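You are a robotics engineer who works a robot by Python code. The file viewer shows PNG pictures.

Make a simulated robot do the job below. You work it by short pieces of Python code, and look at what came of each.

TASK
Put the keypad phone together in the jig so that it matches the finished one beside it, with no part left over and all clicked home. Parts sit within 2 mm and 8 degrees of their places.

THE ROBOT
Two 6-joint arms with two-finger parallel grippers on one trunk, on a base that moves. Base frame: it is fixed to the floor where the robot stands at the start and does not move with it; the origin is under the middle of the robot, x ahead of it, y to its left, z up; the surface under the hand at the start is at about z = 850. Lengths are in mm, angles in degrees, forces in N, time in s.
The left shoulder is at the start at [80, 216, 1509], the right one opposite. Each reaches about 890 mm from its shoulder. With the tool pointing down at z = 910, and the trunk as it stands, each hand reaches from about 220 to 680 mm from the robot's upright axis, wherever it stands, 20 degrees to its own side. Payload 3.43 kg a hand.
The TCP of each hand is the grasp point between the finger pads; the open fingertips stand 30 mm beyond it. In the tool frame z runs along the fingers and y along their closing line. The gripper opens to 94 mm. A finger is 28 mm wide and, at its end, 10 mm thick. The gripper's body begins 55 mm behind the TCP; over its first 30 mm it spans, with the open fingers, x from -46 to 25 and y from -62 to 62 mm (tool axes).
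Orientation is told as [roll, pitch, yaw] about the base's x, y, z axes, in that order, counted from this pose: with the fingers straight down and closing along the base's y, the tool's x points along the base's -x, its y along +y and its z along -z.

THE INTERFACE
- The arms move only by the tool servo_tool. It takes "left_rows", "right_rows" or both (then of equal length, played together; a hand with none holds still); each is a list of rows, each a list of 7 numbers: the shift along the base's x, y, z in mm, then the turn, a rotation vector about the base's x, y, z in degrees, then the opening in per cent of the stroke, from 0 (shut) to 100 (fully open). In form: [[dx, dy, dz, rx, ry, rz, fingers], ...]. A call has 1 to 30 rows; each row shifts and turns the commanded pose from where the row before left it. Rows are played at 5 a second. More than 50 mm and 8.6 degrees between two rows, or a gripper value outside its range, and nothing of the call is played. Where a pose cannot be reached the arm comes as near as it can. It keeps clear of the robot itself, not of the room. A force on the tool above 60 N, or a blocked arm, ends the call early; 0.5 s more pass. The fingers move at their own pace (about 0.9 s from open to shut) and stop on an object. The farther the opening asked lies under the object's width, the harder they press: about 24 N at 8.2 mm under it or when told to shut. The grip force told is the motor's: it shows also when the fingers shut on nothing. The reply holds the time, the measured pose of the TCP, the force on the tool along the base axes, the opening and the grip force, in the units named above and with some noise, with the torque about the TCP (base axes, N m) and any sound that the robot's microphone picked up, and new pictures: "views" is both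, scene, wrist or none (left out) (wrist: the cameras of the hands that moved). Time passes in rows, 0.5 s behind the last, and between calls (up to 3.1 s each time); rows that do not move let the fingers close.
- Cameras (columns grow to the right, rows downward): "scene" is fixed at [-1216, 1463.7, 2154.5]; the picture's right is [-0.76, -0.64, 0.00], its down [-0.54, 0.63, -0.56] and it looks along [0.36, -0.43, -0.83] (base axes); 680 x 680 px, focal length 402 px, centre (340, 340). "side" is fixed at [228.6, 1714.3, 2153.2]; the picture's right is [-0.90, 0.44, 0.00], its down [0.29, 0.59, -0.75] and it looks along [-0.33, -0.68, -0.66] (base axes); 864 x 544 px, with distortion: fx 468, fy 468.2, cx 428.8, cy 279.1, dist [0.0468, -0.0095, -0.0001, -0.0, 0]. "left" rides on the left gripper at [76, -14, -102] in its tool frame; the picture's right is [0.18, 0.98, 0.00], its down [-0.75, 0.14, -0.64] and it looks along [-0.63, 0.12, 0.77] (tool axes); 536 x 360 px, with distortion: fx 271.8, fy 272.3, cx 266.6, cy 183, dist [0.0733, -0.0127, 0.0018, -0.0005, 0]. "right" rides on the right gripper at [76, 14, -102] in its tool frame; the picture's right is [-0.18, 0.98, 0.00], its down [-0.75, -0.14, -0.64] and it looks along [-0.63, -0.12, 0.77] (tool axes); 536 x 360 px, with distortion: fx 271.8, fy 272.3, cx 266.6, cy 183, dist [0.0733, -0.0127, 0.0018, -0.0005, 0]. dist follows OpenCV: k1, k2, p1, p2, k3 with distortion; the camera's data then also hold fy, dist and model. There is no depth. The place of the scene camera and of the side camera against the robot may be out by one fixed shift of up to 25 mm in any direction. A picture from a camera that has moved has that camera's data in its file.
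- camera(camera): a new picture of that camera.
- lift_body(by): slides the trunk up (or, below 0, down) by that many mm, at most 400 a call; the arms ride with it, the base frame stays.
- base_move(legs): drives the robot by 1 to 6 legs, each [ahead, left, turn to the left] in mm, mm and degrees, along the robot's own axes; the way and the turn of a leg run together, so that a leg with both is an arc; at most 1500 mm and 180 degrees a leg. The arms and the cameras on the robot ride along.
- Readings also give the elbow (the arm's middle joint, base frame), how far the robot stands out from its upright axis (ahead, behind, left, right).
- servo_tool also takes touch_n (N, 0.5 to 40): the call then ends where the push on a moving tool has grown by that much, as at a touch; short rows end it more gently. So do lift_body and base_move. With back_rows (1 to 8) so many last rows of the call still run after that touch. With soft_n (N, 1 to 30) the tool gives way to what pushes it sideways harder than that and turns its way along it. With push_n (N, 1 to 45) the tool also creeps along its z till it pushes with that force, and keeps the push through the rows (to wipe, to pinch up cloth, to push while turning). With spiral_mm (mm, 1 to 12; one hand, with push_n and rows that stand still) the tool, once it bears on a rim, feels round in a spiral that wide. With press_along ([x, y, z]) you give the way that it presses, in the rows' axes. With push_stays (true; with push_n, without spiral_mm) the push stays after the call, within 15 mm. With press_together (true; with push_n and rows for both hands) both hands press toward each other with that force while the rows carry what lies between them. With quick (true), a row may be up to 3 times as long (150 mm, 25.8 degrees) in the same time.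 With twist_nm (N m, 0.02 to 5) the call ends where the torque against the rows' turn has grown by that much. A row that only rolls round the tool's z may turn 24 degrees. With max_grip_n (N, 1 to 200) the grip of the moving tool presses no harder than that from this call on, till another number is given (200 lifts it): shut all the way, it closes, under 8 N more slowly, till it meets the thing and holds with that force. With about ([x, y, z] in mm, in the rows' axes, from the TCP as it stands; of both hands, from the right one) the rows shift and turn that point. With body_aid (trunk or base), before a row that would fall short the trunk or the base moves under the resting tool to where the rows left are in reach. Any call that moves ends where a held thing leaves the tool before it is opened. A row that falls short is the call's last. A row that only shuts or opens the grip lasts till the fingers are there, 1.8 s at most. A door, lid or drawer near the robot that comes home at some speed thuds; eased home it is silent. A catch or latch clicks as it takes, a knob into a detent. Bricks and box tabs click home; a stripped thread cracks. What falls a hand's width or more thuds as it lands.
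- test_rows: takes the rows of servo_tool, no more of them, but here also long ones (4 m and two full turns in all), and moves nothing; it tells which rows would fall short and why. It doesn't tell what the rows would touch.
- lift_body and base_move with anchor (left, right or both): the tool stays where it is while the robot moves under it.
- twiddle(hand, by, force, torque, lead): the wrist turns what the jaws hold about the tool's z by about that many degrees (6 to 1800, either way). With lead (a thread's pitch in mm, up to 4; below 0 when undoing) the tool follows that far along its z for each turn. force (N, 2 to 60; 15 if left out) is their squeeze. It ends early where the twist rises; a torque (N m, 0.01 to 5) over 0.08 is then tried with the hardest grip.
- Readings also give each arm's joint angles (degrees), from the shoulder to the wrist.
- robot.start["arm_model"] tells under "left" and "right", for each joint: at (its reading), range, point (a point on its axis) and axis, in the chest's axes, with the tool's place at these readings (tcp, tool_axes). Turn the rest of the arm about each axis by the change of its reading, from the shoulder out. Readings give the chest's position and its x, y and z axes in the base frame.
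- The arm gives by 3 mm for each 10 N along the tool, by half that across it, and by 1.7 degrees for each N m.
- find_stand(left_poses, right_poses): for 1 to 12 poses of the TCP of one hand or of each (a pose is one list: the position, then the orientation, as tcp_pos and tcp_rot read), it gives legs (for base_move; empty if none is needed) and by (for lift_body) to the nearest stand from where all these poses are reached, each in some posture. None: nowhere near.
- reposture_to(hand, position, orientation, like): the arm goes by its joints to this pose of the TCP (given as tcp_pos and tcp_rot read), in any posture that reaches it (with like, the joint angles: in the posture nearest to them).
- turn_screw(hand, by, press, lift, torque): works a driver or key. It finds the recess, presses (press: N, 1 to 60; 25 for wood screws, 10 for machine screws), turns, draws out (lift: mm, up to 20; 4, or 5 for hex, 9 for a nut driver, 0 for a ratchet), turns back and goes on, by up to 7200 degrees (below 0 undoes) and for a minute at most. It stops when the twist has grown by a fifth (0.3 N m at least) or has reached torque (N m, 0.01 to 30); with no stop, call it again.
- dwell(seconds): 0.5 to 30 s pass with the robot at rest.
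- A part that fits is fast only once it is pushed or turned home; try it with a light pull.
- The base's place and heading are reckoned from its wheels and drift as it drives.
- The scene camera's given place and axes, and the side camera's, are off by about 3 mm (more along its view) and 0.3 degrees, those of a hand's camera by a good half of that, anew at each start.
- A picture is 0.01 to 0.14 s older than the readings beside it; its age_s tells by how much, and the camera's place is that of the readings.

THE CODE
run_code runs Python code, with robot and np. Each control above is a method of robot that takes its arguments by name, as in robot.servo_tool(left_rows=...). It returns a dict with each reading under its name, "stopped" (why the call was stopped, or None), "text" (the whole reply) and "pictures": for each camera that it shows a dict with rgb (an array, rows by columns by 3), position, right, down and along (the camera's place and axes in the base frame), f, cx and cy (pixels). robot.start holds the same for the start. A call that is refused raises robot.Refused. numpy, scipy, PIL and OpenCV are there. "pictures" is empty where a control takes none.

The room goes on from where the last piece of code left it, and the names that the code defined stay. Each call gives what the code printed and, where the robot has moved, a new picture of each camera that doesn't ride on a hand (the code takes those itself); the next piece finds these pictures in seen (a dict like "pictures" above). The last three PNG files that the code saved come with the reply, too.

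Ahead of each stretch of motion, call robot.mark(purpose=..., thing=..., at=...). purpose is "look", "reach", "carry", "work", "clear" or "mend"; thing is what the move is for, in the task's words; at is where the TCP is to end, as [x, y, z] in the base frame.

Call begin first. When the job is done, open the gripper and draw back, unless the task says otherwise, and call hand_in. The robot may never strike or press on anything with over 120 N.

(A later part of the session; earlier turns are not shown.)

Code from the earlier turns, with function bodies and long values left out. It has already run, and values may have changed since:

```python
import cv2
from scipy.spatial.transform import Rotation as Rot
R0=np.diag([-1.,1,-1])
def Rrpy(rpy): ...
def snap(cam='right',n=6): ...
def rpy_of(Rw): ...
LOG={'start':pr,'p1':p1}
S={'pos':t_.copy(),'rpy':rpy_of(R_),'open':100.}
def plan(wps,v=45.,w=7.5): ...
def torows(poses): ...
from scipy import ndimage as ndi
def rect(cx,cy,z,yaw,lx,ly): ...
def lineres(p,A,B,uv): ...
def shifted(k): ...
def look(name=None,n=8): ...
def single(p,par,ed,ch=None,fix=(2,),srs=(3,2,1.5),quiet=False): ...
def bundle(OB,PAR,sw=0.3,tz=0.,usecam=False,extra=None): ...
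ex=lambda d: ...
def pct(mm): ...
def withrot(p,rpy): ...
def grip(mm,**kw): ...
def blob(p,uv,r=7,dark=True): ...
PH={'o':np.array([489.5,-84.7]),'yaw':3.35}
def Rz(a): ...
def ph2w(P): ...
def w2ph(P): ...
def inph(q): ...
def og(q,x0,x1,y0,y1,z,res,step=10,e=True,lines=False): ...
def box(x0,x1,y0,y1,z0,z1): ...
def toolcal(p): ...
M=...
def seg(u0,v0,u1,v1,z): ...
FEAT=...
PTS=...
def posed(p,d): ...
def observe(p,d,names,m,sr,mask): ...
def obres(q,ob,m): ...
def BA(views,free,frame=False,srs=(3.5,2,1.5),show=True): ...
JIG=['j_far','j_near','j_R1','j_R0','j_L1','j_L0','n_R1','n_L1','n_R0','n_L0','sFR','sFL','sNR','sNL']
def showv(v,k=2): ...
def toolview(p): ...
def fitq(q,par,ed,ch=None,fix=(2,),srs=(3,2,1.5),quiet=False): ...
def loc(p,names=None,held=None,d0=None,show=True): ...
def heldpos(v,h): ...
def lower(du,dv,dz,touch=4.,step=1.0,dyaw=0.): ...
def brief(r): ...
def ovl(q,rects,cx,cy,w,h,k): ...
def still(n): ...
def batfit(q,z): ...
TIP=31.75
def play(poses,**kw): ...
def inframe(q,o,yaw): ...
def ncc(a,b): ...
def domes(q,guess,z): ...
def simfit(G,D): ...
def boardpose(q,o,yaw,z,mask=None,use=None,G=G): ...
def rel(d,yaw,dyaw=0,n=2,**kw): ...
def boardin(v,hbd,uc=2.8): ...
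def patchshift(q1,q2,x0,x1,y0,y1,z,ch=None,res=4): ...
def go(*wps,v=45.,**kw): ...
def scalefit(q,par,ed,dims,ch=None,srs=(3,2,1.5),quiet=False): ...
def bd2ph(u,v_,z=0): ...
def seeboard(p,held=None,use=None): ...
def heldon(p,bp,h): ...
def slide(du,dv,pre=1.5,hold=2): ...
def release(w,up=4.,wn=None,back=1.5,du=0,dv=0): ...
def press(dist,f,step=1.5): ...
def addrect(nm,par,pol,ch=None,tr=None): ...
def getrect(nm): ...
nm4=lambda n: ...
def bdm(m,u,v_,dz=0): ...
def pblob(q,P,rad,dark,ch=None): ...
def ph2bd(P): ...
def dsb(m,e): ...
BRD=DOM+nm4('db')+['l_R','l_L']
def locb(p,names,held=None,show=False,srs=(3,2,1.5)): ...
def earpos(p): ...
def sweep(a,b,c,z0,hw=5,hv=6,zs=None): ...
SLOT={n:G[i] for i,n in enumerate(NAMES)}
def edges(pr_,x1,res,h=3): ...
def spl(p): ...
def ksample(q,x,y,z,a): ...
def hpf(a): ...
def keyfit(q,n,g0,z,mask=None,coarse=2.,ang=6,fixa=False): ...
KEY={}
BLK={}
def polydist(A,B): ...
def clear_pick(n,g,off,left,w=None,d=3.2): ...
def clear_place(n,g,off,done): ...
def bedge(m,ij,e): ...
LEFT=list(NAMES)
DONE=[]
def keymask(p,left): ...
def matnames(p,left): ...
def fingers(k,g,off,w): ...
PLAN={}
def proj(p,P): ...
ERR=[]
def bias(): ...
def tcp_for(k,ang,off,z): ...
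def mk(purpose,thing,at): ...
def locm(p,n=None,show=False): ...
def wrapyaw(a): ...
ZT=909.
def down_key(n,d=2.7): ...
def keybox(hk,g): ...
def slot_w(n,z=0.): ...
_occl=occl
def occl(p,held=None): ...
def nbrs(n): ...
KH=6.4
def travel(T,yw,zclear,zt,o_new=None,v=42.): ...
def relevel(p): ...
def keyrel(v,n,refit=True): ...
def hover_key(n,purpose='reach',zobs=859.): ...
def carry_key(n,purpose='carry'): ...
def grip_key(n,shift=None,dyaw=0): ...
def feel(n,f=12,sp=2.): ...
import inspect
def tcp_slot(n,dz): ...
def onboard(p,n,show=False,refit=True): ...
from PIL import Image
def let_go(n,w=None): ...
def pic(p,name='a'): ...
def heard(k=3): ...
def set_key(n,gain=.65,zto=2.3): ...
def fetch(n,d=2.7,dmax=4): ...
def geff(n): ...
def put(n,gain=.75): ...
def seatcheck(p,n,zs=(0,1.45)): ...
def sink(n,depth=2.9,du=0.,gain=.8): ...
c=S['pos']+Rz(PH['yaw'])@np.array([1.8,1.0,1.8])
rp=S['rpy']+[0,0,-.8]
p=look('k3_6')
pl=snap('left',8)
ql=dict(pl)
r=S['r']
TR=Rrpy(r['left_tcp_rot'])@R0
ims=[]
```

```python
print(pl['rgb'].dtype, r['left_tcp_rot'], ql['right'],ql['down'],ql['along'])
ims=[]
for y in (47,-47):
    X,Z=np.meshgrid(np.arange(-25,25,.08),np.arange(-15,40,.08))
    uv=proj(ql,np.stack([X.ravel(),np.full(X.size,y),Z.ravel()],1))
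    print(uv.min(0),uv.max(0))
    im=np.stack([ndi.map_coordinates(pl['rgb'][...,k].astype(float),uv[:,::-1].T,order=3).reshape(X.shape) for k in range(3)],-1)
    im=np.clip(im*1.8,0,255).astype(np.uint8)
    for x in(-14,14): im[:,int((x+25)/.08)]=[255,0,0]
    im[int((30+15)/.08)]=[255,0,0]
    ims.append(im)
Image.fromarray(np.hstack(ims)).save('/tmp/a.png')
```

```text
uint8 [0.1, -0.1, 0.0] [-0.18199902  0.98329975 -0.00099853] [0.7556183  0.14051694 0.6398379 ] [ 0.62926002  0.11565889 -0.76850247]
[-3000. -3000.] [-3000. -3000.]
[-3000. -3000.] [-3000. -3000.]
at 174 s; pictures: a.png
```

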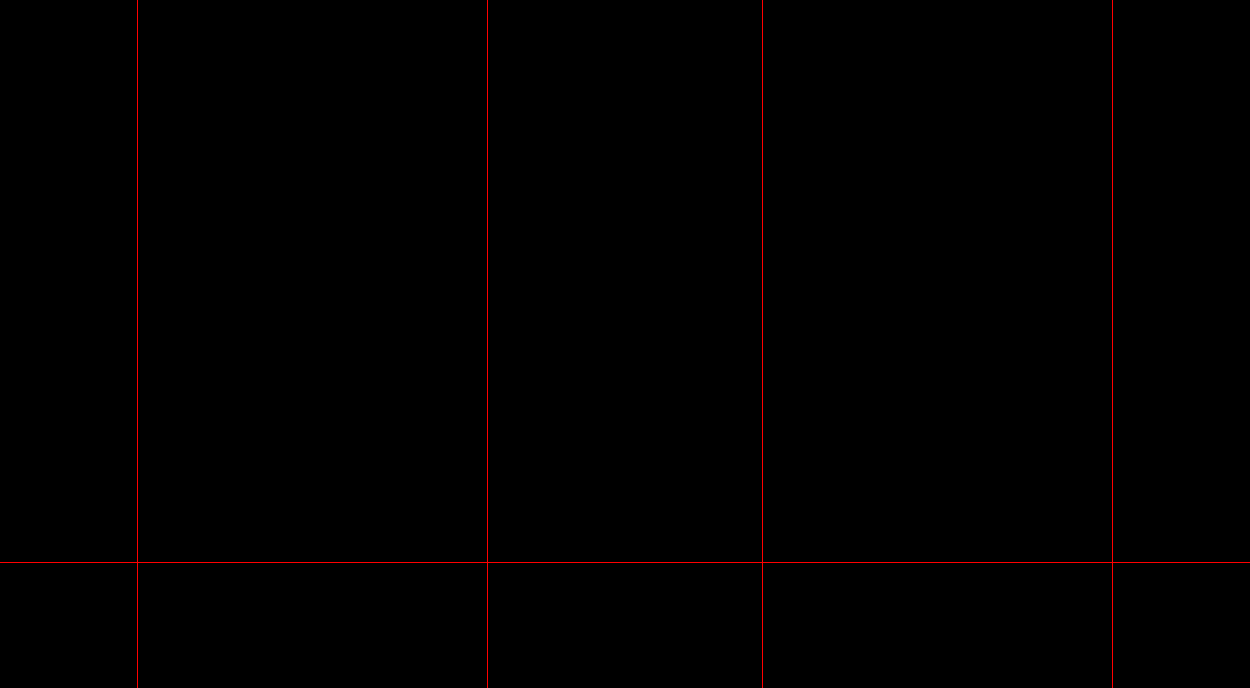

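```python
for k in ['right','down','along']: ql[k]=R0@pl[k]
ims=[]
for y in (47,-47):
    X,Z=np.meshgrid(np.arange(-25,25,.08),np.arange(-15,40,.08))
    uv=proj(ql,np.stack([X.ravel(),np.full(X.size,y),Z.ravel()],1))
    im=np.stack([ndi.map_coordinates(pl['rgb'][...,k].astype(float),uv[:,::-1].T,order=3).reshape(X.shape) for k in range(3)],-1)
    im=np.clip(im*1.8,0,255).astype(np.uint8)
    for x in(-14,14): im[:,int((x+25)/.08)]=[255,0,0]
    im[int((30+15)/.08)]=[255,0,0]
    ims.append(im)
Image.fromarray(np.hstack(ims)).save('/tmp/a.png')
im=Image.fromarray(np.clip(pl['rgb']*1.6,0,255).astype(np.uint8)); o=Image.new('RGB',(1400,840)); o.paste(im.crop((100,80,200,200)).resize((700,840),Image.BICUBIC),(0,0)); o.paste(im.crop((330,110,430,230)).resize((700,840),Image.BICUBIC),(700,0)); o.save('/tmp/b.png')
```

```text
at 174 s; pictures: a.png, b.png
```

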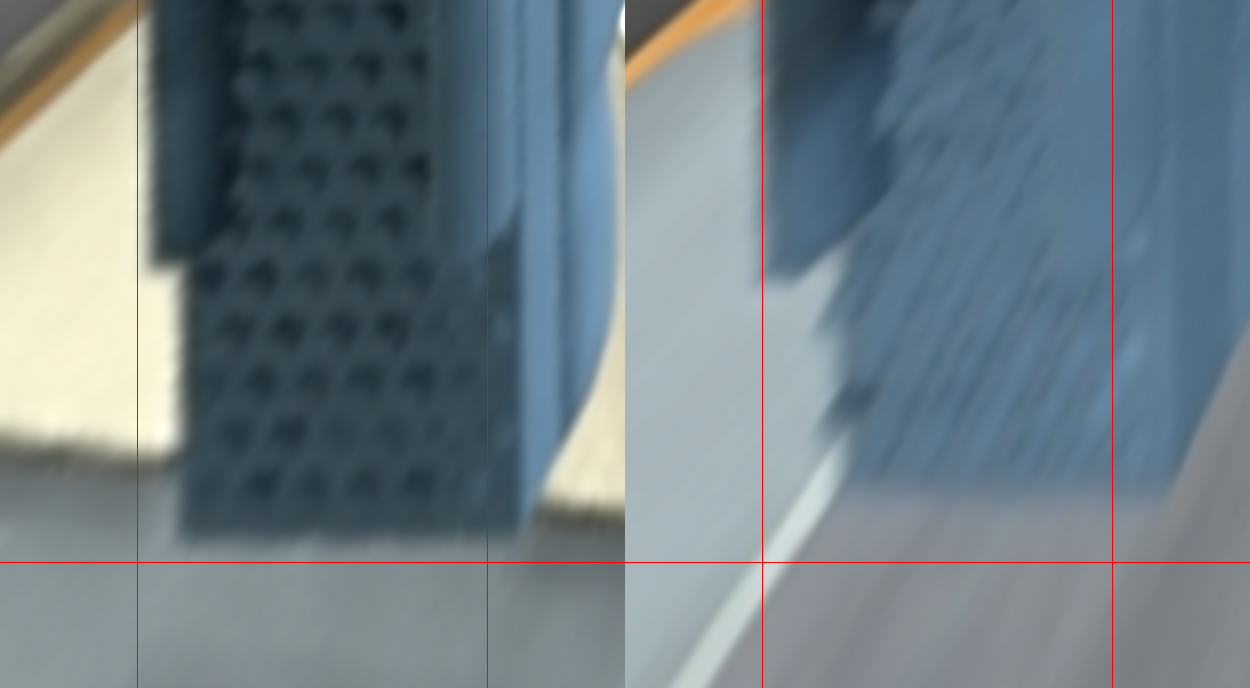

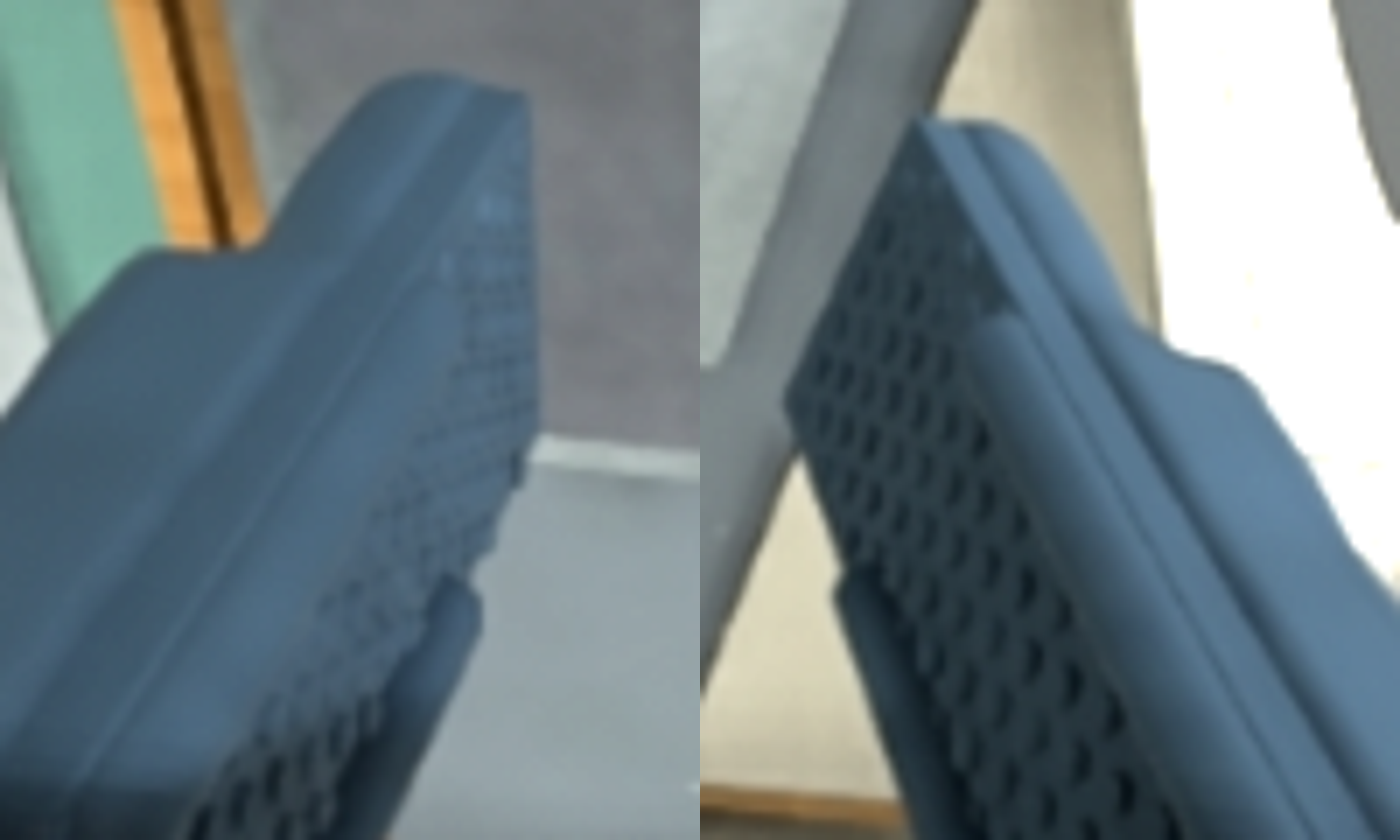

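```python
mk('clear','key 6',np.r_[S['pos'][:2],ZT-2])
play([(S['pos']+[0,0,3.],S['rpy'],pct(19.5))]); DONE.append('6')
p=look('r_6'); seatcheck(p,'6',(0,)); q=S['v']['q']; S['pos']=q['T'].copy()-[0,0,.5]; S['rpy']=rpy_of(q['TR']); ERR.clear()
PLAN['#']['off']=9.
p=fetch('#',2.8); pic(p)
```

```text
t 174.3 | pos [466.7, -102.8, 899.2] F [-0.1, -0.3, -0.3] T [-0.02, 0.03, 0.02] w 18.9 gf 0.1 q6 -104.8 trunk 80.0
cam-read [ 0.58 -0.36  0.57] read-cmd [-5.27 -1.23 -0.4 ] rpy cam [0.04 0.77 3.26] read [0.  0.8 3.3]
  if dz 0 key off seat [-1.5 -1.5 -0. ] yaw -4.0 match -0.0
  board [-3.09 -0.39 -0.17] tool from slot [ 6.29 -1.01] tip below key top 4.22 rpy [0.07 0.62 0.08]
t 178.4 | pos [582.9, 70.9, 901.9] F [-0.3, 0.1, 0.0] T [-0.01, 0.01, 0.01] w 18.9 gf 0.1 q6 -97.0 trunk 80.0
cam-read [-0.87 -1.15  0.15] read-cmd [1.02 1.87 0.65] rpy cam [-8.0e-02 -2.5e-01 -8.6e+01] read [  0.   -0.1 -86.2]
 mat fix: n 30 d [-0.54 -0.35 -0.85 -0.13  0.    0.01] true-cmd [ 0.48  1.52 -0.2 ]
 key # [ 0.04  0.36  0.   -0.93] match 0.9
 key in hand frame [ 10.12  -0.6  -35.55  -0.36] wanted off 9.0
[]
t 179.3 | pos [581.0, 69.3, 894.9] F [0.5, 0.7, 0.2] T [0.0, -0.04, 0.02] w 18.9 gf 0.2 q6 -96.0 trunk 80.0
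cam-read [ 0.35 -0.48  0.18] read-cmd [-0.63  0.75  0.34] rpy cam [ -0.28  -0.16 -86.16] read [ -0.1  -0.1 -86.2]
 mat fix: n 21 d [ 0.59  0.16 -0.8  -0.28 -0.1   0.17] true-cmd [-0.04  0.91 -0.46]
 key # [-0.04  0.05  0.   -0.24] match 0.89
 key in hand frame [  9.04   0.21 -28.6   -0.37] depth 3.15
t 180.3 | pos [581.5, 69.5, 894.6] F [-0.6, 1.0, 0.1] T [-0.02, -0.02, 0.01] w 14.1 gf 18.1 q6 -95.9 trunk 80.0
cam-read [ 0.25 -0.48  0.18] read-cmd [-0.13  0.95  0.04] rpy cam [ -0.28  -0.15 -86.16] read [ -0.1  -0.1 -86.2]
 width 14.1 held [  8.87  -0.07 -28.29   0.62] match 0.93 depth 3.46
t 184.0 | pos [429.5, -104.4, 911.1] F [0.4, 0.8, -0.5] T [0.01, 0.0, -0.02] w 14.1 gf 18.6 q6 -105.3 trunk 80.0
cam-read [-0.28 -0.55 -1.1 ] read-cmd [-0.2   1.2   1.25] rpy cam [ 0.01 -0.08  3.32] read [0.  0.  3.3]
 board [-3.09 -0.5  -0.26] n 9 | slip [-0.06  0.01 -1.84] 0.79 | KEY OFF SEAT [-0.38 -0.21  9.96] yaw 0.29 | true-cmd [-0.29  0.62  0.35]
at 184 s; pictures: scene, side, a.png
```

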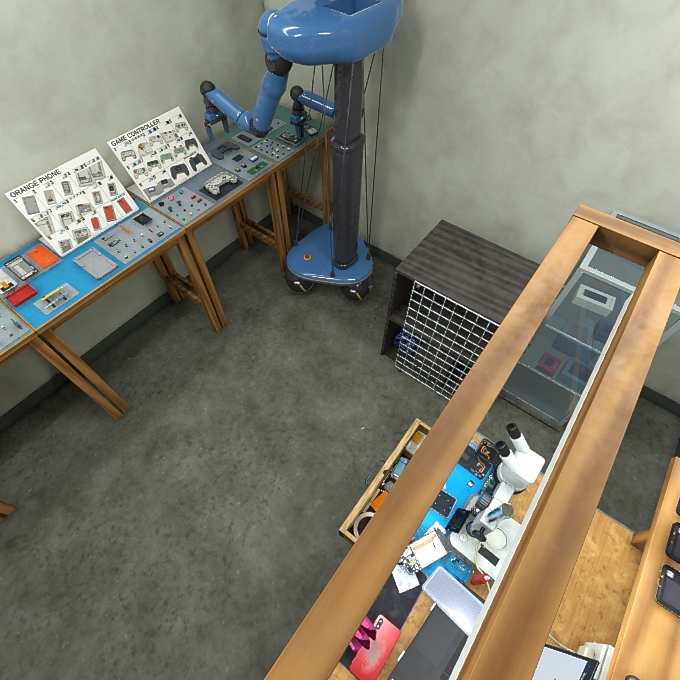

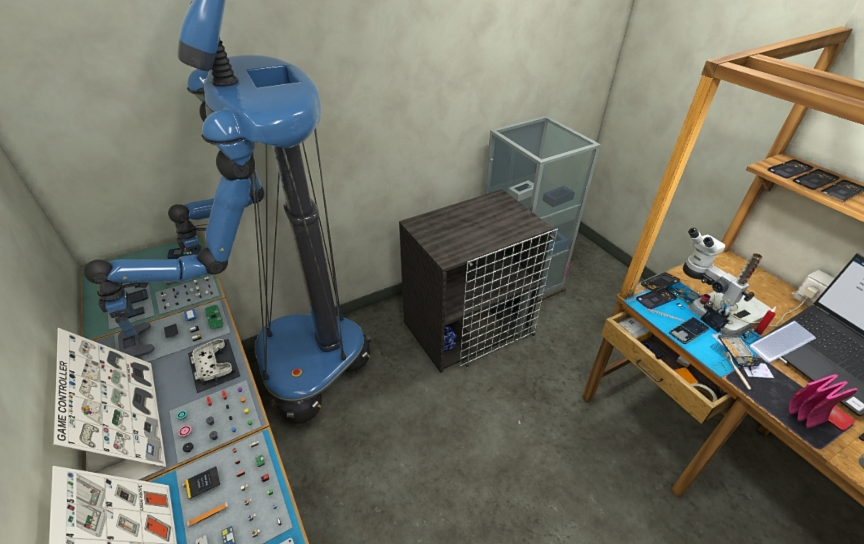

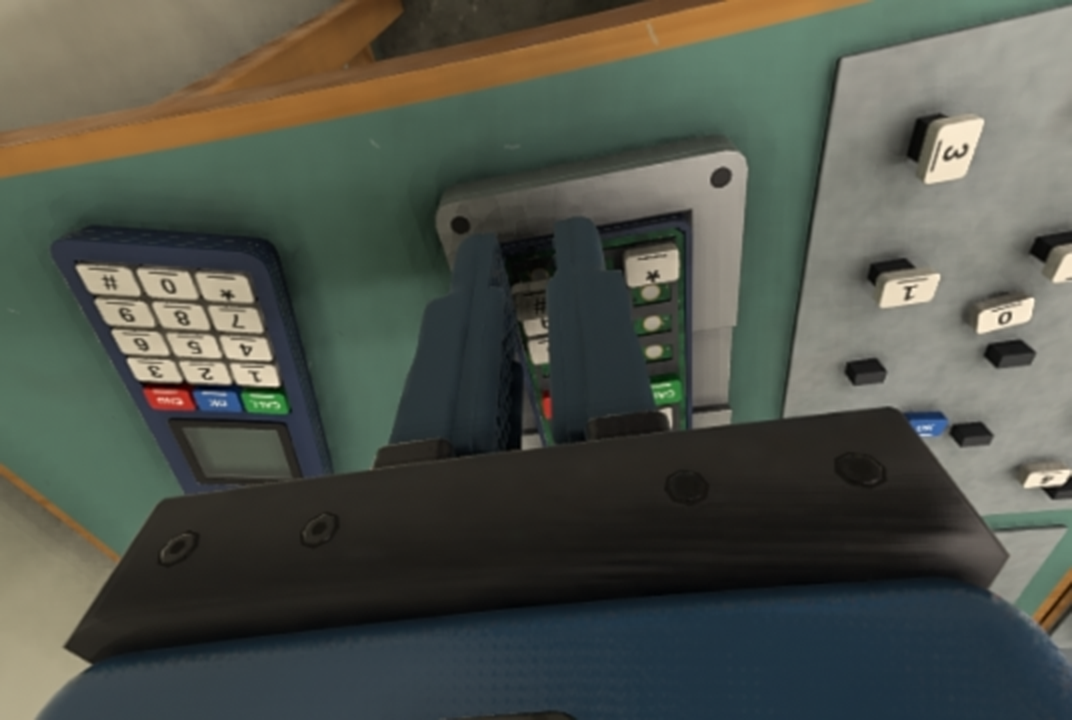

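```python
p=set_key('#',.7,zto=2.4)
if np.abs(S['e'][:2]).max()<1.2 and not S['r']['stopped']:
    p=feel('#',11); print('SNAP',S['snap'])
pic(p)
```

```text
t 185.1 | pos [430.2, -104.3, 902.4] F [-0.4, -0.1, 0.6] T [0.02, 0.0, -0.01] w 14.1 gf 18.7 q6 -103.8 trunk 80.0
cam-read [-0.27 -0.76  0.84] read-cmd [0.24 1.14 0.12] rpy cam [0.09 0.03 3.36] read [0.  0.  3.2]
 board [-3.09 -0.25  0.22] n 7 | slip [-0.02 -0.02 -0.27] 0.81 | KEY OFF SEAT [0.53 0.12 1.74] yaw -0.18 | true-cmd [ 0.55  0.63 -0.28]
t 186.7 | pos [429.4, -105.2, 900.3] F [-0.8, 0.2, 1.6] T [-0.01, 0.0, -0.01] w 14.1 gf 18.0 q6 -103.4 trunk 80.0
   >> the right tool went since the first touch: [-0.1, 0.2, 0.4] | heard: snap | stopped in row 2 (right hand): it sank and bears again, or is held from two sides; the commanded pose is now the measured one
cam-read [0.77 1.15 2.26] read-cmd [0. 0. 0.] rpy cam [-0.02 -0.27  3.35] read [ 0.  -0.3  3.2]
 board [-3.09 -0.07  0.66] n 7 | slip [-0.02 -0.    0.3 ] 0.81 | KEY OFF SEAT [-0.11  0.18  0.34] yaw -0.64 | true-cmd [0.47 0.26 0.25]
SNAP True
at 187 s; pictures: scene, side, a.png
```

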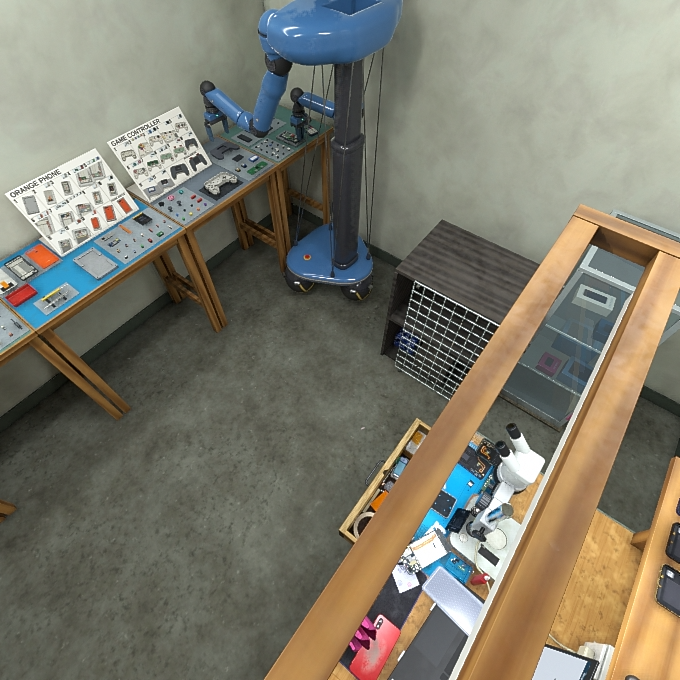

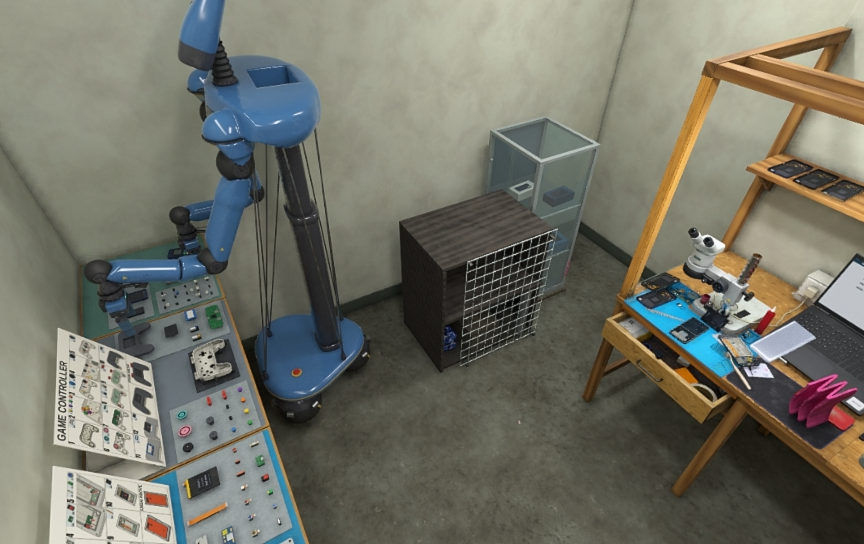

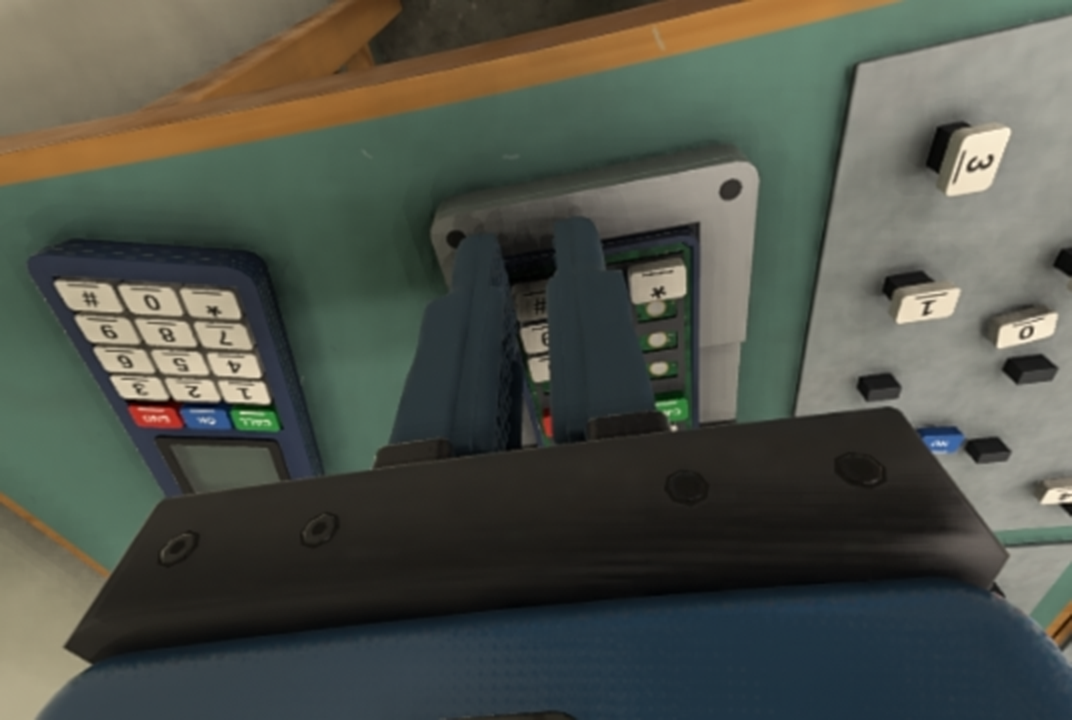

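```python
def RY(th): return Rot.from_euler('y',-th,degrees=True).as_matrix()
def corner(th): return RY(th)@np.array([-14,0,-TIP])
def clear_t(n,g,th,cx,d,w,left):
    k=KEY[n]; a=k[3]+g; Rr=Rz(a); zc=k[2]-d; t=np.tan(np.radians(th)); ds=[]
    obs=[('b%d%d'%ij,rect(*b),b[2]) for ij,b in BLK.items()]+[(m,rect(*KEY[m],10,15),KEY[m][2]) for m in left if m!=n]
    for nm,o,z in obs:
        D=z-zc+.5
        if D<=0 or np.linalg.norm(o.mean(0)[:2]-k[:2])>50: continue
        x0,x1=cx-D*t,cx+min(D/t,28)
        for sg in(-1,1):
            f=rect(*(np.r_[k[:2],0]+Rr@[(x0+x1)/2,sg*(w/2+5.25),0])[:2],0,a,x1-x0,10.5); ds.append((round(polydist(f,o),1),nm))
    return min(ds) if ds else (99,'')
left=list(LEFT)
for n,gs in [('4',[0]),('7',[0]),('1',[0]),('3',[0]),('0',[90,-90]),('OK',[90,-90]),('5',[90,-90])]:
    for g in gs:
        print(n,g,[(th,cx,clear_t(n,g,th,cx,2.9,19.5 if g==0 else 14.5,left)) for th in(25,30) for cx in(-2.2,-3.)])
    left.remove(n)
for n in ('2','8'):
    print(n,[(g,off,round(clear_pick(n,g,off,left,None,1.6)[0],1)) for g in (0,90) for off in(-9,-5,0,5,9)]); left.remove(n)
def reach(T,rp):
    c=S['pos']; rows=torows([(c+[0,0,15],S['rpy'],S['open']),((c+T)/2+[0,0,15],(S['rpy']+rp)/2,S['open']),(T+[0,0,22],rp,S['open']),(T,rp,S['open'])])
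    return robot.test_rows(right_rows=rows)['text'][:260]
for n,g in [('4',0),('7',0),('3',0),('0',90),('OK',90),('OK',-90),('5',90),('5',-90)]:
    k=KEY[n]; a=wrapyaw(k[3]+g)+PH['yaw']
    print(n,g,'pick',round(a),reach(ph2w(k[:3])+[0,0,31.7],np.array([0,-25,a])))
    print('     slot',reach(slot_w(n,KH+31.7),np.array([0,-25,g+PH['yaw']])))
```

```text
4 0 [(25, -2.2, (-0.3, 'b42')), (25, -3.0, (0.5, 'b42')), (30, -2.2, (1.7, 'b42')), (30, -3.0, (2.5, 'b42'))]
7 0 [(25, -2.2, (6.5, '5')), (25, -3.0, (6.8, '5')), (30, -2.2, (7.8, 'b02')), (30, -3.0, (7.0, 'b02'))]
1 0 [(25, -2.2, (18.1, '5')), (25, -3.0, (18.1, '5')), (30, -2.2, (18.1, '5')), (30, -3.0, (18.1, '5'))]
3 0 [(25, -2.2, (99, '')), (25, -3.0, (99, '')), (30, -2.2, (99, '')), (30, -3.0, (99, ''))]
0 90 [(25, -2.2, (4.2, 'b20')), (25, -3.0, (3.5, 'b20')), (30, -2.2, (3.7, 'b20')), (30, -3.0, (3.0, 'b20'))]
0 -90 [(25, -2.2, (1.4, 'b20')), (25, -3.0, (1.7, 'b20')), (30, -2.2, (2.6, 'b20')), (30, -3.0, (3.3, 'b20'))]
OK 90 [(25, -2.2, (10.8, 'b30')), (25, -3.0, (10.8, 'b31')), (30, -2.2, (11.1, 'b31')), (30, -3.0, (10.3, 'b31'))]
OK -90 [(25, -2.2, (7.8, 'b31')), (25, -3.0, (8.6, 'b31')), (30, -2.2, (9.8, 'b31')), (30, -3.0, (10.6, 'b31'))]
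5 90 [(25, -2.2, (99, '')), (25, -3.0, (99, '')), (30, -2.2, (99, '')), (30, -3.0, (99, ''))]
5 -90 [(25, -2.2, (99, '')), (25, -3.0, (99, '')), (30, -2.2, (99, '')), (30, -3.0, (99, ''))]
2 [(0, -9, -3.9), (0, -5, -2.5), (0, 0, -3.0), (0, 5, 0.5), (0, 9, 4.5), (90, -9, -3.6), (90, -5, -3.6), (90, 0, -3.6), (90, 5, -2.2), (90, 9, 1.8)]
8 [(0, -9, 4.0), (0, -5, 4.6), (0, 0, 6.1), (0, 5, 2.6), (0, 9, -1.4), (90, -9, -4.0), (90, -5, -4.7), (90, 0, -4.7), (90, 5, -4.7), (90, 9, -4.7)]
4 0 pick 4 every row is in reach
     slot every row is in reach
7 0 pick -2 right hand would fall short: row 3, 4 (row 3: the arm would meet the robot's body; short by 22.0 mm and 3.0 degrees; no clear posture reaches the last pose from here; it does with the base 0.0 mm ahead and 100.0 to the left; it does with the tool turned by [0.
     slot every row is in reach
3 0 pick 93 every row is in reach
     slot every row is in reach
0 90 pick 105 every row is in reach
     slot every row is in reach
OK 90 pick -95 every row is in reach
     slot every row is in reach
OK -90 pick 85 every row is in reach
     slot right hand would fall short: row 3 (row 3: joint 5 at its end (1 is at the shoulder); short by 3.0 mm and 4.0 degrees; another posture of the arm reaches the last pose; with body_aid the robot looks for a place from which the rows are in reach)
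5 90 pick -87 right hand would fall short: row 3 (row 3: joint 5 at its end (1 is at the shoulder); short by 20.0 mm and 12.0 degrees; another posture of the arm reaches the last pose; with body_aid the robot looks for a place from which the rows are in reach)
     slot every row is in reach
5 -90 pick 93 every row is in reach
     slot right hand would fall short: row 3 (row 3: joint 5 at its end (1 is at the shoulder); short by 4.0 mm and 7.0 degrees; another posture of the arm reaches the last pose; with body_aid the robot looks for a place from which the rows are in reach)
at 187 s; pictures: scene, side
```

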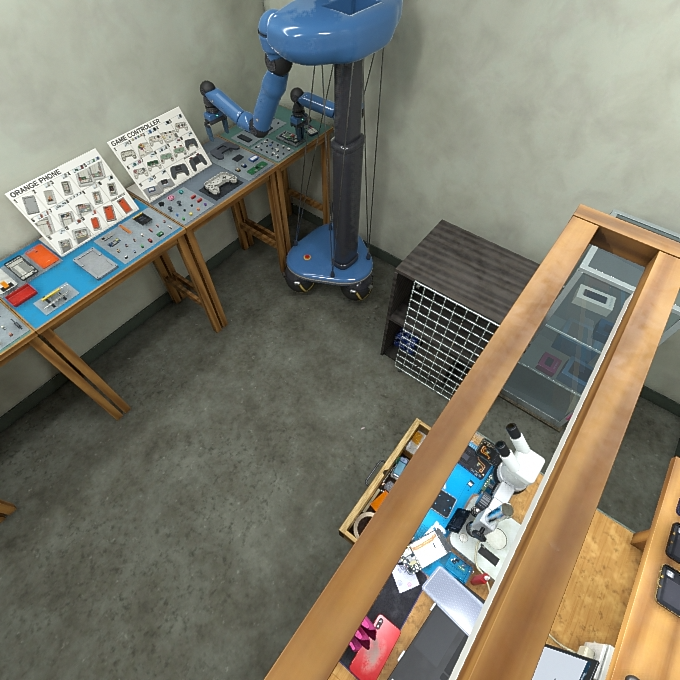

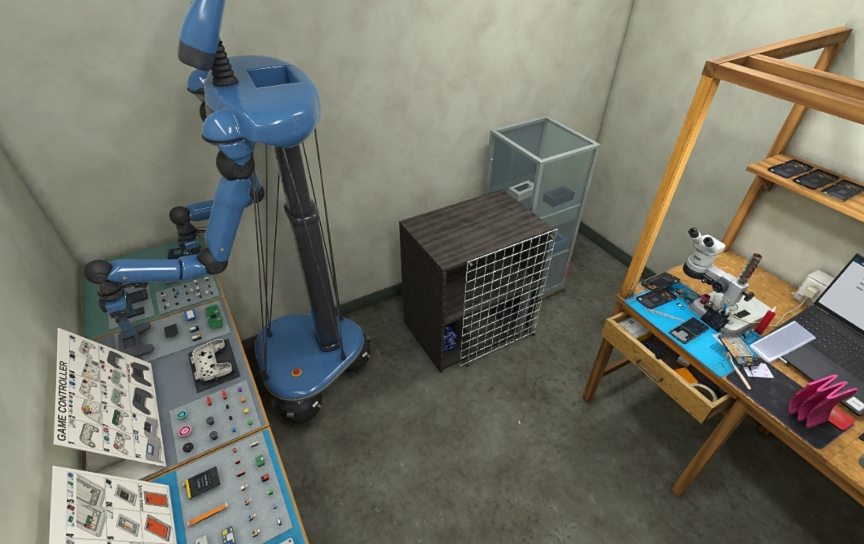

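```python
def reach(T,rp,up=22):
    c=S['pos']; rows=torows([(c+[0,0,15],S['rpy'],S['open']),((c+T)/2+[0,0,15],(S['rpy']+rp)/2,S['open']),(T+[0,0,up],rp,S['open']),(T,rp,S['open'])])
    return robot.test_rows(right_rows=rows)['text'][:140]
def both(n,g,th,cx,up=22):
    k=KEY[n]; a=wrapyaw(k[3]+g)+PH['yaw']; h=corner(th)+[-cx,0,2.9]
    print(n,g,th,'pick',reach(ph2w(k[:3])-Rz(a)@h,np.array([0,-th,a]),up),'| slot',reach(slot_w(n,KH)-Rz(g+3.3)@h,np.array([0,-th,g+PH['yaw']]),14))
for th in (8,12,16,20):
    both('7',0,th,-3.5,24); print([(cx,clear_t('7',0,th,cx,2.9,19.5,LEFT)) for cx in(-3,-3.5,-4.5)])
both('4',0,30,-2.4,24); both('1',0,25,-2.2,16); both('3',0,25,-2.2,16); both('0',90,22,-3,24); both('5',-90,17,-4.2,16); both('5',-90,20,-3.6,16); both('OK',90,22,-3,24)
print(BRD); print(JIG)
```

```text
7 0 8 pick every row is in reach | slot every row is in reach
[(-3, (-2.4, 'b12')), (-3.5, (-1.9, 'b12')), (-4.5, (-0.9, 'b12'))]
7 0 12 pick every row is in reach | slot every row is in reach
[(-3, (2.6, 'b12')), (-3.5, (3.1, 'b12')), (-4.5, (4.1, 'b12'))]
7 0 16 pick every row is in reach | slot every row is in reach
[(-3, (6.0, '5')), (-3.5, (6.1, '5')), (-4.5, (6.2, '5'))]
7 0 20 pick right hand would fall short: row 3, 4 (row 3: the arm would meet the robot's body; short by 7.0 mm and 1.0 degrees; no clear posture reaches | slot every row is in reach
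[(-3, (6.0, '5')), (-3.5, (6.1, '5')), (-4.5, (6.2, '5'))]
4 0 30 pick every row is in reach | slot every row is in reach
1 0 25 pick every row is in reach | slot every row is in reach
3 0 25 pick every row is in reach | slot every row is in reach
0 90 22 pick every row is in reach | slot every row is in reach
5 -90 17 pick every row is in reach | slot every row is in reach
5 -90 20 pick every row is in reach | slot every row is in reach
OK 90 22 pick every row is in reach | slot every row is in reach
['d0', 'd1', 'd2', 'd3', 'd4', 'd5', 'd6', 'd7', 'd8', 'd9', 'd10', 'd11', 'd12', 'd13', 'd14', 'db0', 'db1', 'db2', 'db3', 'l_R', 'l_L']
['j_far', 'j_near', 'j_R1', 'j_R0', 'j_L1', 'j_L0', 'n_R1', 'n_L1', 'n_R0', 'n_L0', 'sFR', 'sFL', 'sNR', 'sNL']
at 187 s; pictures: scene, side
```

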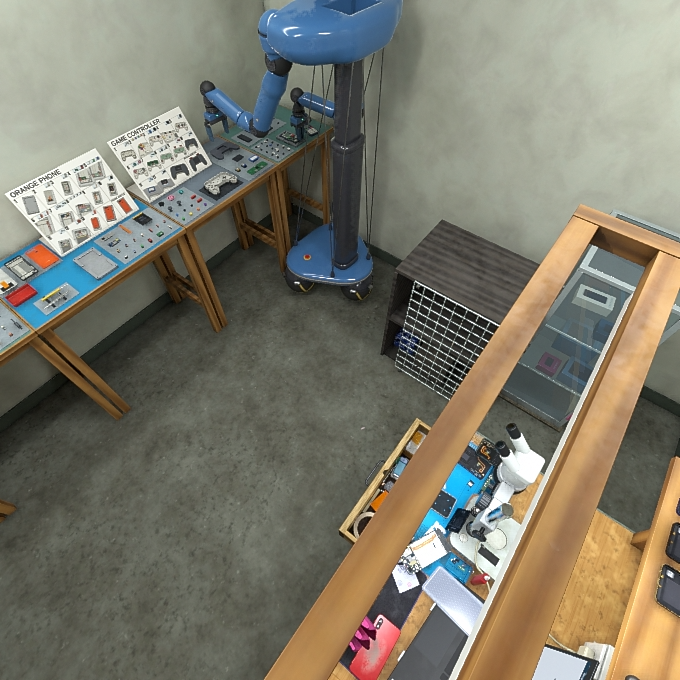

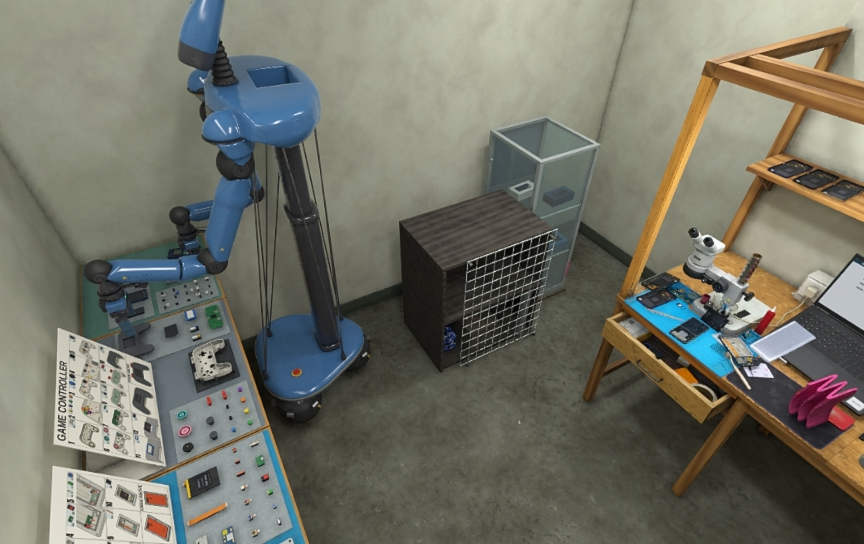

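```python
Mkeep=dict(M); Dkeep=list(DONE)
for nm,dn,g,held in [('c_*',['END','CALL','9'],90,[-9.3,0,-29.2]),('f_*',['END','CALL','9'],90,[-9.3,0,-29.2]),('c_6',['END','CALL','9','*'],0,[-10.5,0,-29.5]),('s_6',['END','CALL','9','*'],0,[-10.5,0,-29.5]),('k3_6',['END','CALL','9','*'],0,[-7,0,-28]),('c_#',['END','CALL','9','*','6'],0,[9,0,-28.3]),('f_#',['END','CALL','9','*','6'],0,[9,0,-28.3])]:
    p_=LOG[nm]; DONE[:]=dn
    M.update(dict(bx=-2.6,by=.4,ba=-.1) if nm in('c_*','f_*','c_6','s_6') else dict(bx=-3.05,by=-.4,ba=-.18))
    v=dict(p=p_,names=JIG+BRD,held=keybox(np.array(held),g)); BA([v],['bx','by','ba'],srs=(3,2,1.5),show=False); q=posed(p_,v['d']); mk_=_occl(p_,v['held']); out=[]
    for n in dn:
        c=w2ph(slot_w(n,KH)); k2,s_=keyfit(inph(q),n,np.r_[c[:2],M['ba']],c[2],mk_,coarse=.7,ang=0)
        if s_>.7: out.append((n,np.round((ph2bd(k2[:3])[:2]-SLOT[n]),2).tolist(),round(k2[3]-M['ba'],1),s_))
    print(nm,np.round([M['bx'],M['by'],M['ba']],2),out)
M.update(Mkeep); M.update(bx=-3.08,by=-.4,ba=-.18); DONE[:]=Dkeep
```

```text
c_* [-2.51  0.66 -0.08] [('END', [0.0, 0.25], np.float64(0.8), 0.93), ('CALL', [-0.05, 0.16], np.float64(-0.5), 0.95), ('9', [0.07, 0.08], np.float64(1.3), 0.97)]
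f_* [-2.62  0.55 -0.02] [('END', [-0.0, 0.24], np.float64(0.8), 0.92), ('CALL', [-0.04, 0.16], np.float64(-0.6), 0.95), ('9', [0.08, 0.09], np.float64(0.7), 0.97)]
c_6 [-2.53  0.38 -0.21] [('END', [0.08, 0.07], np.float64(-1.1), 0.9), ('CALL', [-0.05, 0.12], np.float64(0.2), 0.95), ('9', [0.09, -0.11], np.float64(0.8), 0.96), ('*', [-0.09, -0.03], np.float64(0.1), 0.98)]
s_6 [-2.57  0.37 -0.21] [('END', [0.19, 0.03], np.float64(-4.1), 0.9), ('CALL', [0.06, 0.24], np.float64(-1.4), 0.95), ('9', [0.17, -0.13], np.float64(0.8), 0.97), ('*', [-0.06, -0.08], np.float64(0.3), 0.98)]
k3_6 [-3.04 -0.4  -0.19] [('END', [-0.02, 0.07], np.float64(0.7), 0.93), ('CALL', [-0.06, 0.12], np.float64(-1.1), 0.94), ('9', [0.08, -0.07], np.float64(-0.3), 0.97), ('*', [-0.08, -0.06], np.float64(-0.2), 0.98)]
c_# [-3.05 -0.51 -0.28] [('*', [-0.06, -0.03], np.float64(-0.8), 0.96), ('6', [0.21, 0.14], np.float64(1.3), 0.85)]
f_# [-3.05 -0.07  0.67] [('9', [0.17, 0.17], np.float64(1.0), 0.9), ('*', [0.31, 0.35], np.float64(-1.7), 0.96), ('6', [0.21, 0.24], np.float64(-3.0), 0.87)]
at 187 s; pictures: none, as the robot has not moved
```

```python
_observe0=observe
KOFF={'END':(0.03,.12),'CALL':(-.04,.15),'9':(.09,-.03),'*':(-.07,-.05)}
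for n in SLOT: PTS['K'+n]=((lambda m,n=n: bdm(m,SLOT[n][0]+KOFF.get(n,(0,0))[0],SLOT[n][1]+KOFF.get(n,(0,0))[1],KH)),3,False)
def observe(p,d,names,m,sr,mask):
    ob=_observe0(p,d,[n for n in names if n[0]!='K'],m,sr,mask); q=inph(posed(p,d))
    ks=[n[1:] for n in names if n[0]=='K']
    if ks:
        cache=p.setdefault('kc',{}); mk_=_occl(p,p.get('heldbox'))
        for n in ks:
            if cache.get(n) is None and (n not in cache or sr>1.6):
                c=bdm(m,*SLOT[n],KH); uv=proj(q,c)[0]; cache[n]=None
                if 8<uv[0]<528 and 8<uv[1]<300 and not mk_[int(uv[1]),int(uv[0])]:
                    k2,s_=keyfit(q,n,np.r_[c[:2],m['ba']],c[2],mk_,coarse=1.5,ang=0)
                    if s_>.86 and abs(k2[3])<3.5: cache[n]=proj(q,k2[:3])[0]
            if cache[n] is not None: ob.append(('K'+n,cache[n]))
    return ob
def obres(q,ob,m):
    out=[]
    for nme,uv in ob:
        if nme in FEAT:
            A,B=FEAT[nme][0](m); e=lineres(q,A,B,uv)
            e=np.sign(e)*np.sqrt(2*.4**2*(np.sqrt(1+(e/.4)**2)-1))
            out.append(e/np.sqrt(len(uv))/np.hypot(.15,.4/np.sqrt(len(uv))))
        else: out.append((proj(q,PTS[nme][0](m))[0]-uv)/(.25 if nme[0]=='K' else .15))
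    return out
src=inspect.getsource(BA).replace("(x[:n]-x0[:n])/10","(x[:n]-xp)/np.array([PRI.get(k,10) for k in free])").replace("    for sr in srs:","    xp=np.array([M[k] for k in free])\n    for sr in srs:")
PRI={'bx':.6,'by':.6,'ba':.15}; exec(src)
def TH(n): return PLAN[n].get('th',0)
def hwant(n):
    pl_=PLAN[n]
    return corner(pl_['th'])+[-pl_['cx'],0,pl_['d']] if TH(n) else np.array([pl_['off'],0,pl_['d']-TIP])
def lowest(th): return -corner(abs(th))[2]
def gview(p,th):
    q=toolview(p); R_=RY(th)
    for k in['position','right','down','along']: q[k]=R_@q[k]
    return q
def heldw(q,h,th): return q['T']+q['TR']@R0@RY(th).T@np.array(h[:3])
def kbox(hk,n):
    a,b=(5.3,7.8) if PLAN[n]['g']%180==0 else (7.8,5.3)
    return box(hk[0]-a,hk[0]+a,-b,b,hk[2]-7,hk[2])@RY(TH(n))@R0
def travel2(T,rp1,zclear,zt,o_new=None,v=42.,test=False):
    c=S['pos'].copy(); rp0=S['rpy'].copy(); rp1=np.array(rp1,float); o=S['open']; o2=o if o_new is None else o_new; ps=[]
    up=zclear-c[2]
    if up>1:
        for f_ in ([.45,1.] if up<11 else [.22,.62,1.]): ps.append((c+[0,0,up*f_],rp0,o))
    keep=S['pos']; S['pos']=ps[-1][0].copy() if ps else c
    dirv=np.r_[(T-c)[:2],0]; L_=np.linalg.norm(dirv); dirv/=L_; a=min(12,L_/3)
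    mid=plan([(np.r_[c[:2],zt]+dirv*a,rp0+(rp1-rp0)*.05,o2),(np.r_[T[:2],zt]-dirv*a,rp1-(rp1-rp0)*.04,o2),(np.r_[T[:2],max(T[2]+2.5,zt-4)],rp1,o2)],v)
    S['pos']=keep
    ps+=[(a_,b_,o if (i==0 and up>1) else o2) for i,(a_,b_,_) in enumerate(mid)]
    z1=ps[-1][0][2]; dn=z1-T[2]
    for f_ in ([1.] if dn<4 else [.7,1.]): ps.append((np.r_[T[:2],z1-dn*f_],rp1,o2))
    rows=torows(ps); t=robot.test_rows(right_rows=rows[:30])['text']
    if 'every row is in reach' not in t: print(t); raise RuntimeError('reach')
    return play(ps)
def keyrel2(v,n):
    h=keyrel(v,n); q=v['q']; cw=q['T']+q['TR']@np.array([14,0,TIP]); yaw=rpy_of(q['TR'])[2]
    cr=(cw-ph2w(KEY[n][:3]))@Rz(yaw); S['h']=h; S['cr']=cr; S['v']=v
    print(' key in hand',np.round(h,2),'wanted',np.round(hwant(n),2),'| near corner from key top',np.round(cr,2)); return h
def hover_t(n,purpose='reach',zobs=859.):
    pl_=PLAN[n]; k=KEY[n]; a=wrapyaw(k[3]+pl_['g']+pl_['dy'])+PH['yaw']; Tg=ph2w(k[:3])-Rz(a)@hwant(n)
    T=Tg+[0,0,pl_['d']+4+max(0,zobs-k[2])]-bias(); mk(purpose,'key '+n,Tg); ex=max(lowest(TH(n)),lowest(S['rpy'][1]))-TIP
    travel2(T,[0,-TH(n),a],908.5+lowest(S['rpy'][1])-TIP,912.+ex,pct(pl_['w'])); print(heard(2))
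    p=look('h_'+n); keyrel2(locm(p),n); relevel(p); return p
def down_t(n):
    pl_=PLAN[n]; k=KEY[n]; a=wrapyaw(k[3]+pl_['g']+pl_['dy'])+PH['yaw']
    T=ph2w(k[:3])-Rz(a)@hwant(n)-bias(); c=S['pos']; rp=[0,-TH(n),a]; o=S['open']; dz=c[2]-T[2]
    fr=[.15,.45,.75,.93,1.] if dz>7.5 else [.2,.6,.9,1.]
    play([(np.r_[T[:2],c[2]-dz*f_],rp,o) for f_ in fr],touch_n=3.)
    p=look('g_'+n); keyrel2(locm(p),n); return p
def grip_t(n,shift=None,sq=7.5):
    pl_=PLAN[n]; wk=15 if pl_['g']%180==0 else 10; th=TH(n)
    if shift is None: grip(wk-sq)
    else:
        c=S['pos']+shift; play([(c,S['rpy'],S['open']),(c,S['rpy'],pct(wk-sq))])
    w=S['r']['right_gripper_width']; p=look('i_'+n)
    v=dict(p=p,names=matnames(p,LEFT)+JIG); BA([v],[],show=False,srs=(3,2,1.5)); q=posed(p,v['d']); ERR.append(q['T']-p['cmd'])
    h=RY(th)@R0@q['TR'].T@(ph2w(KEY[n][:3])-q['T'])
    hk,s_=keyfit(gview(p,th),n,[h[0],0,-pl_['g']],h[2],_occl(p),coarse=2,ang=3); S['hk']=hk
    print(' width',w,'held',np.round(hk,2),'match',s_,'corner from key top',np.round(corner(th)-hk[:3],2))
    assert wk-2.6<w<wk+.6 and s_>.65
    LEFT.remove(n); return p
def tcp_slot(n,dz):
    a=PH['yaw']+M['ba']+geff(n); return slot_w(n,KH+dz)-Rz(a)@S['hk'][:3],a
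def onboard(p,n,show=False):
    hk=S['hk']; th=TH(n); p['heldbox']=kbox(hk,n)
    v=dict(p=p,names=JIG+BRD+['K'+m for m in DONE],held=p['heldbox']); BA([v],['bx','by','ba'],srs=(3,2,1.5),show=show); q=v['q']=posed(p,v['d']); S['v']=v
    h2,s_=keyfit(gview(p,th),n,hk[[0,1,3]],hk[2],_occl(p),coarse=1.,ang=0); S['h2']=h2
    e=ph2bd(w2ph(heldw(q,hk,th)))-np.r_[SLOT[n],KH]; ey=(rpy_of(q['TR'])[2]-geff(n)-PH['yaw']-M['ba']+180)%360-180
    print(' board',np.round([M['bx'],M['by'],M['ba']],2),'n',len(v['ob']),[a for a,_ in v['ob'] if a[0]=='K'],'| slip',np.round((h2-hk)[[0,1,3]],2),s_,'| KEY OFF SEAT',np.round(e,2),'yaw',round(ey,2),'| true-cmd',np.round(q['T']-p['cmd'],2))
    S['e']=e; S['ey']=ey; return q['T']-p['cmd']
def carry_t(n,purpose='carry'):
    T,yw=tcp_slot(n,9.2); mk(purpose,'key '+n,tcp_slot(n,0)[0]); T=T-bias(); ex=-S['hk'][2]-29
    travel2(T,[0,-TH(n),yw],min(905.+ex,max(S['pos'][2]+9,903.+ex)),max(T[2]+4,915.+ex),v=40)
    p=look('c_'+n); ERR.append(onboard(p,n)); relevel(p); return p
def feel(n,f=10,sp=2.):
    mk('work','key '+n,tcp_slot(n,0)[0]); kw=dict(press_along=[0,0,-1]) if TH(n) else {}
    r=play(still(2),push_n=f,spiral_mm=sp,**kw); ERR.clear()
    p=look('f_'+n); onboard(p,n); S['snap']='heard: snap' in r['text']; S['pos']=S['v']['q']['T'].copy(); S['rpy']=S['rpy']+((rpy_of(S['v']['q']['TR'])-S['rpy']+180)%360-180)*.8; return p
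PLAN['7']=dict(g=0,dy=0,th=14,cx=-3.7,d=3.0,w=19.5,off=0)
PLAN['4']=dict(g=0,dy=0,th=30,cx=-2.2,d=3.1,w=19.5,off=0)
PLAN['1']=dict(g=0,dy=0,th=26,cx=-2.3,d=3.0,w=19.5,off=0); PLAN['3']=dict(PLAN['1'])
PLAN['0']=dict(g=90,dy=0,th=22,cx=-2.8,d=2.9,w=14.5,off=0)
PLAN['5']=dict(g=-90,dy=0,th=20,cx=-3.2,d=2.9,w=14.5,off=0)
PLAN['OK']=dict(g=90,dy=0,th=20,cx=-2.6,d=2.4,w=14.5,off=0)
print(np.round(kbox(np.array([0,0,-29.]),'#')[[0,-1]],1),np.round(keybox(np.array([0,0,-29.]),0)[[0,-1]],1))
let_go('#',19.5)
p=hover_t('7'); pic(p)
```

```text
[[ 5.3 -7.8 36. ]
 [-5.3  7.8 29. ]] [[-5.3 -7.8 29. ]
 [ 5.3  7.8 36. ]]
t 187.7 | pos [429.8, -105.5, 899.9] F [0.0, -0.5, 0.6] T [0.03, -0.01, 0.02] w 19.3 gf 0.2 q6 -103.2 trunk 80.0
t 190.2 | pos [429.6, 87.6, 895.8] F [0.3, 0.3, -1.1] T [0.0, 0.01, -0.01] w 19.3 gf 0.0 q6 -94.3 trunk 80.0
[]
cam-read [ 0.6  -1.    0.38] read-cmd [-0.2   0.77 -1.39] rpy cam [ -0.23 -14.29  -1.51] read [ -0.1 -14.2  -1.5]
 mat fix: n 20 d [ 0.78 -1.06 -0.35  0.04 -0.2  -0.04] true-cmd [ 0.58 -0.29 -1.74]
 key 7 [0.07 0.26 0.   0.67] match 0.93
 key in hand [ -2.74   0.54 -37.95  -0.06] wanted [ -2.2    0.   -31.19] | near corner from key top [-2.87 -0.64  3.71]
at 190 s; pictures: scene, side, a.png
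```

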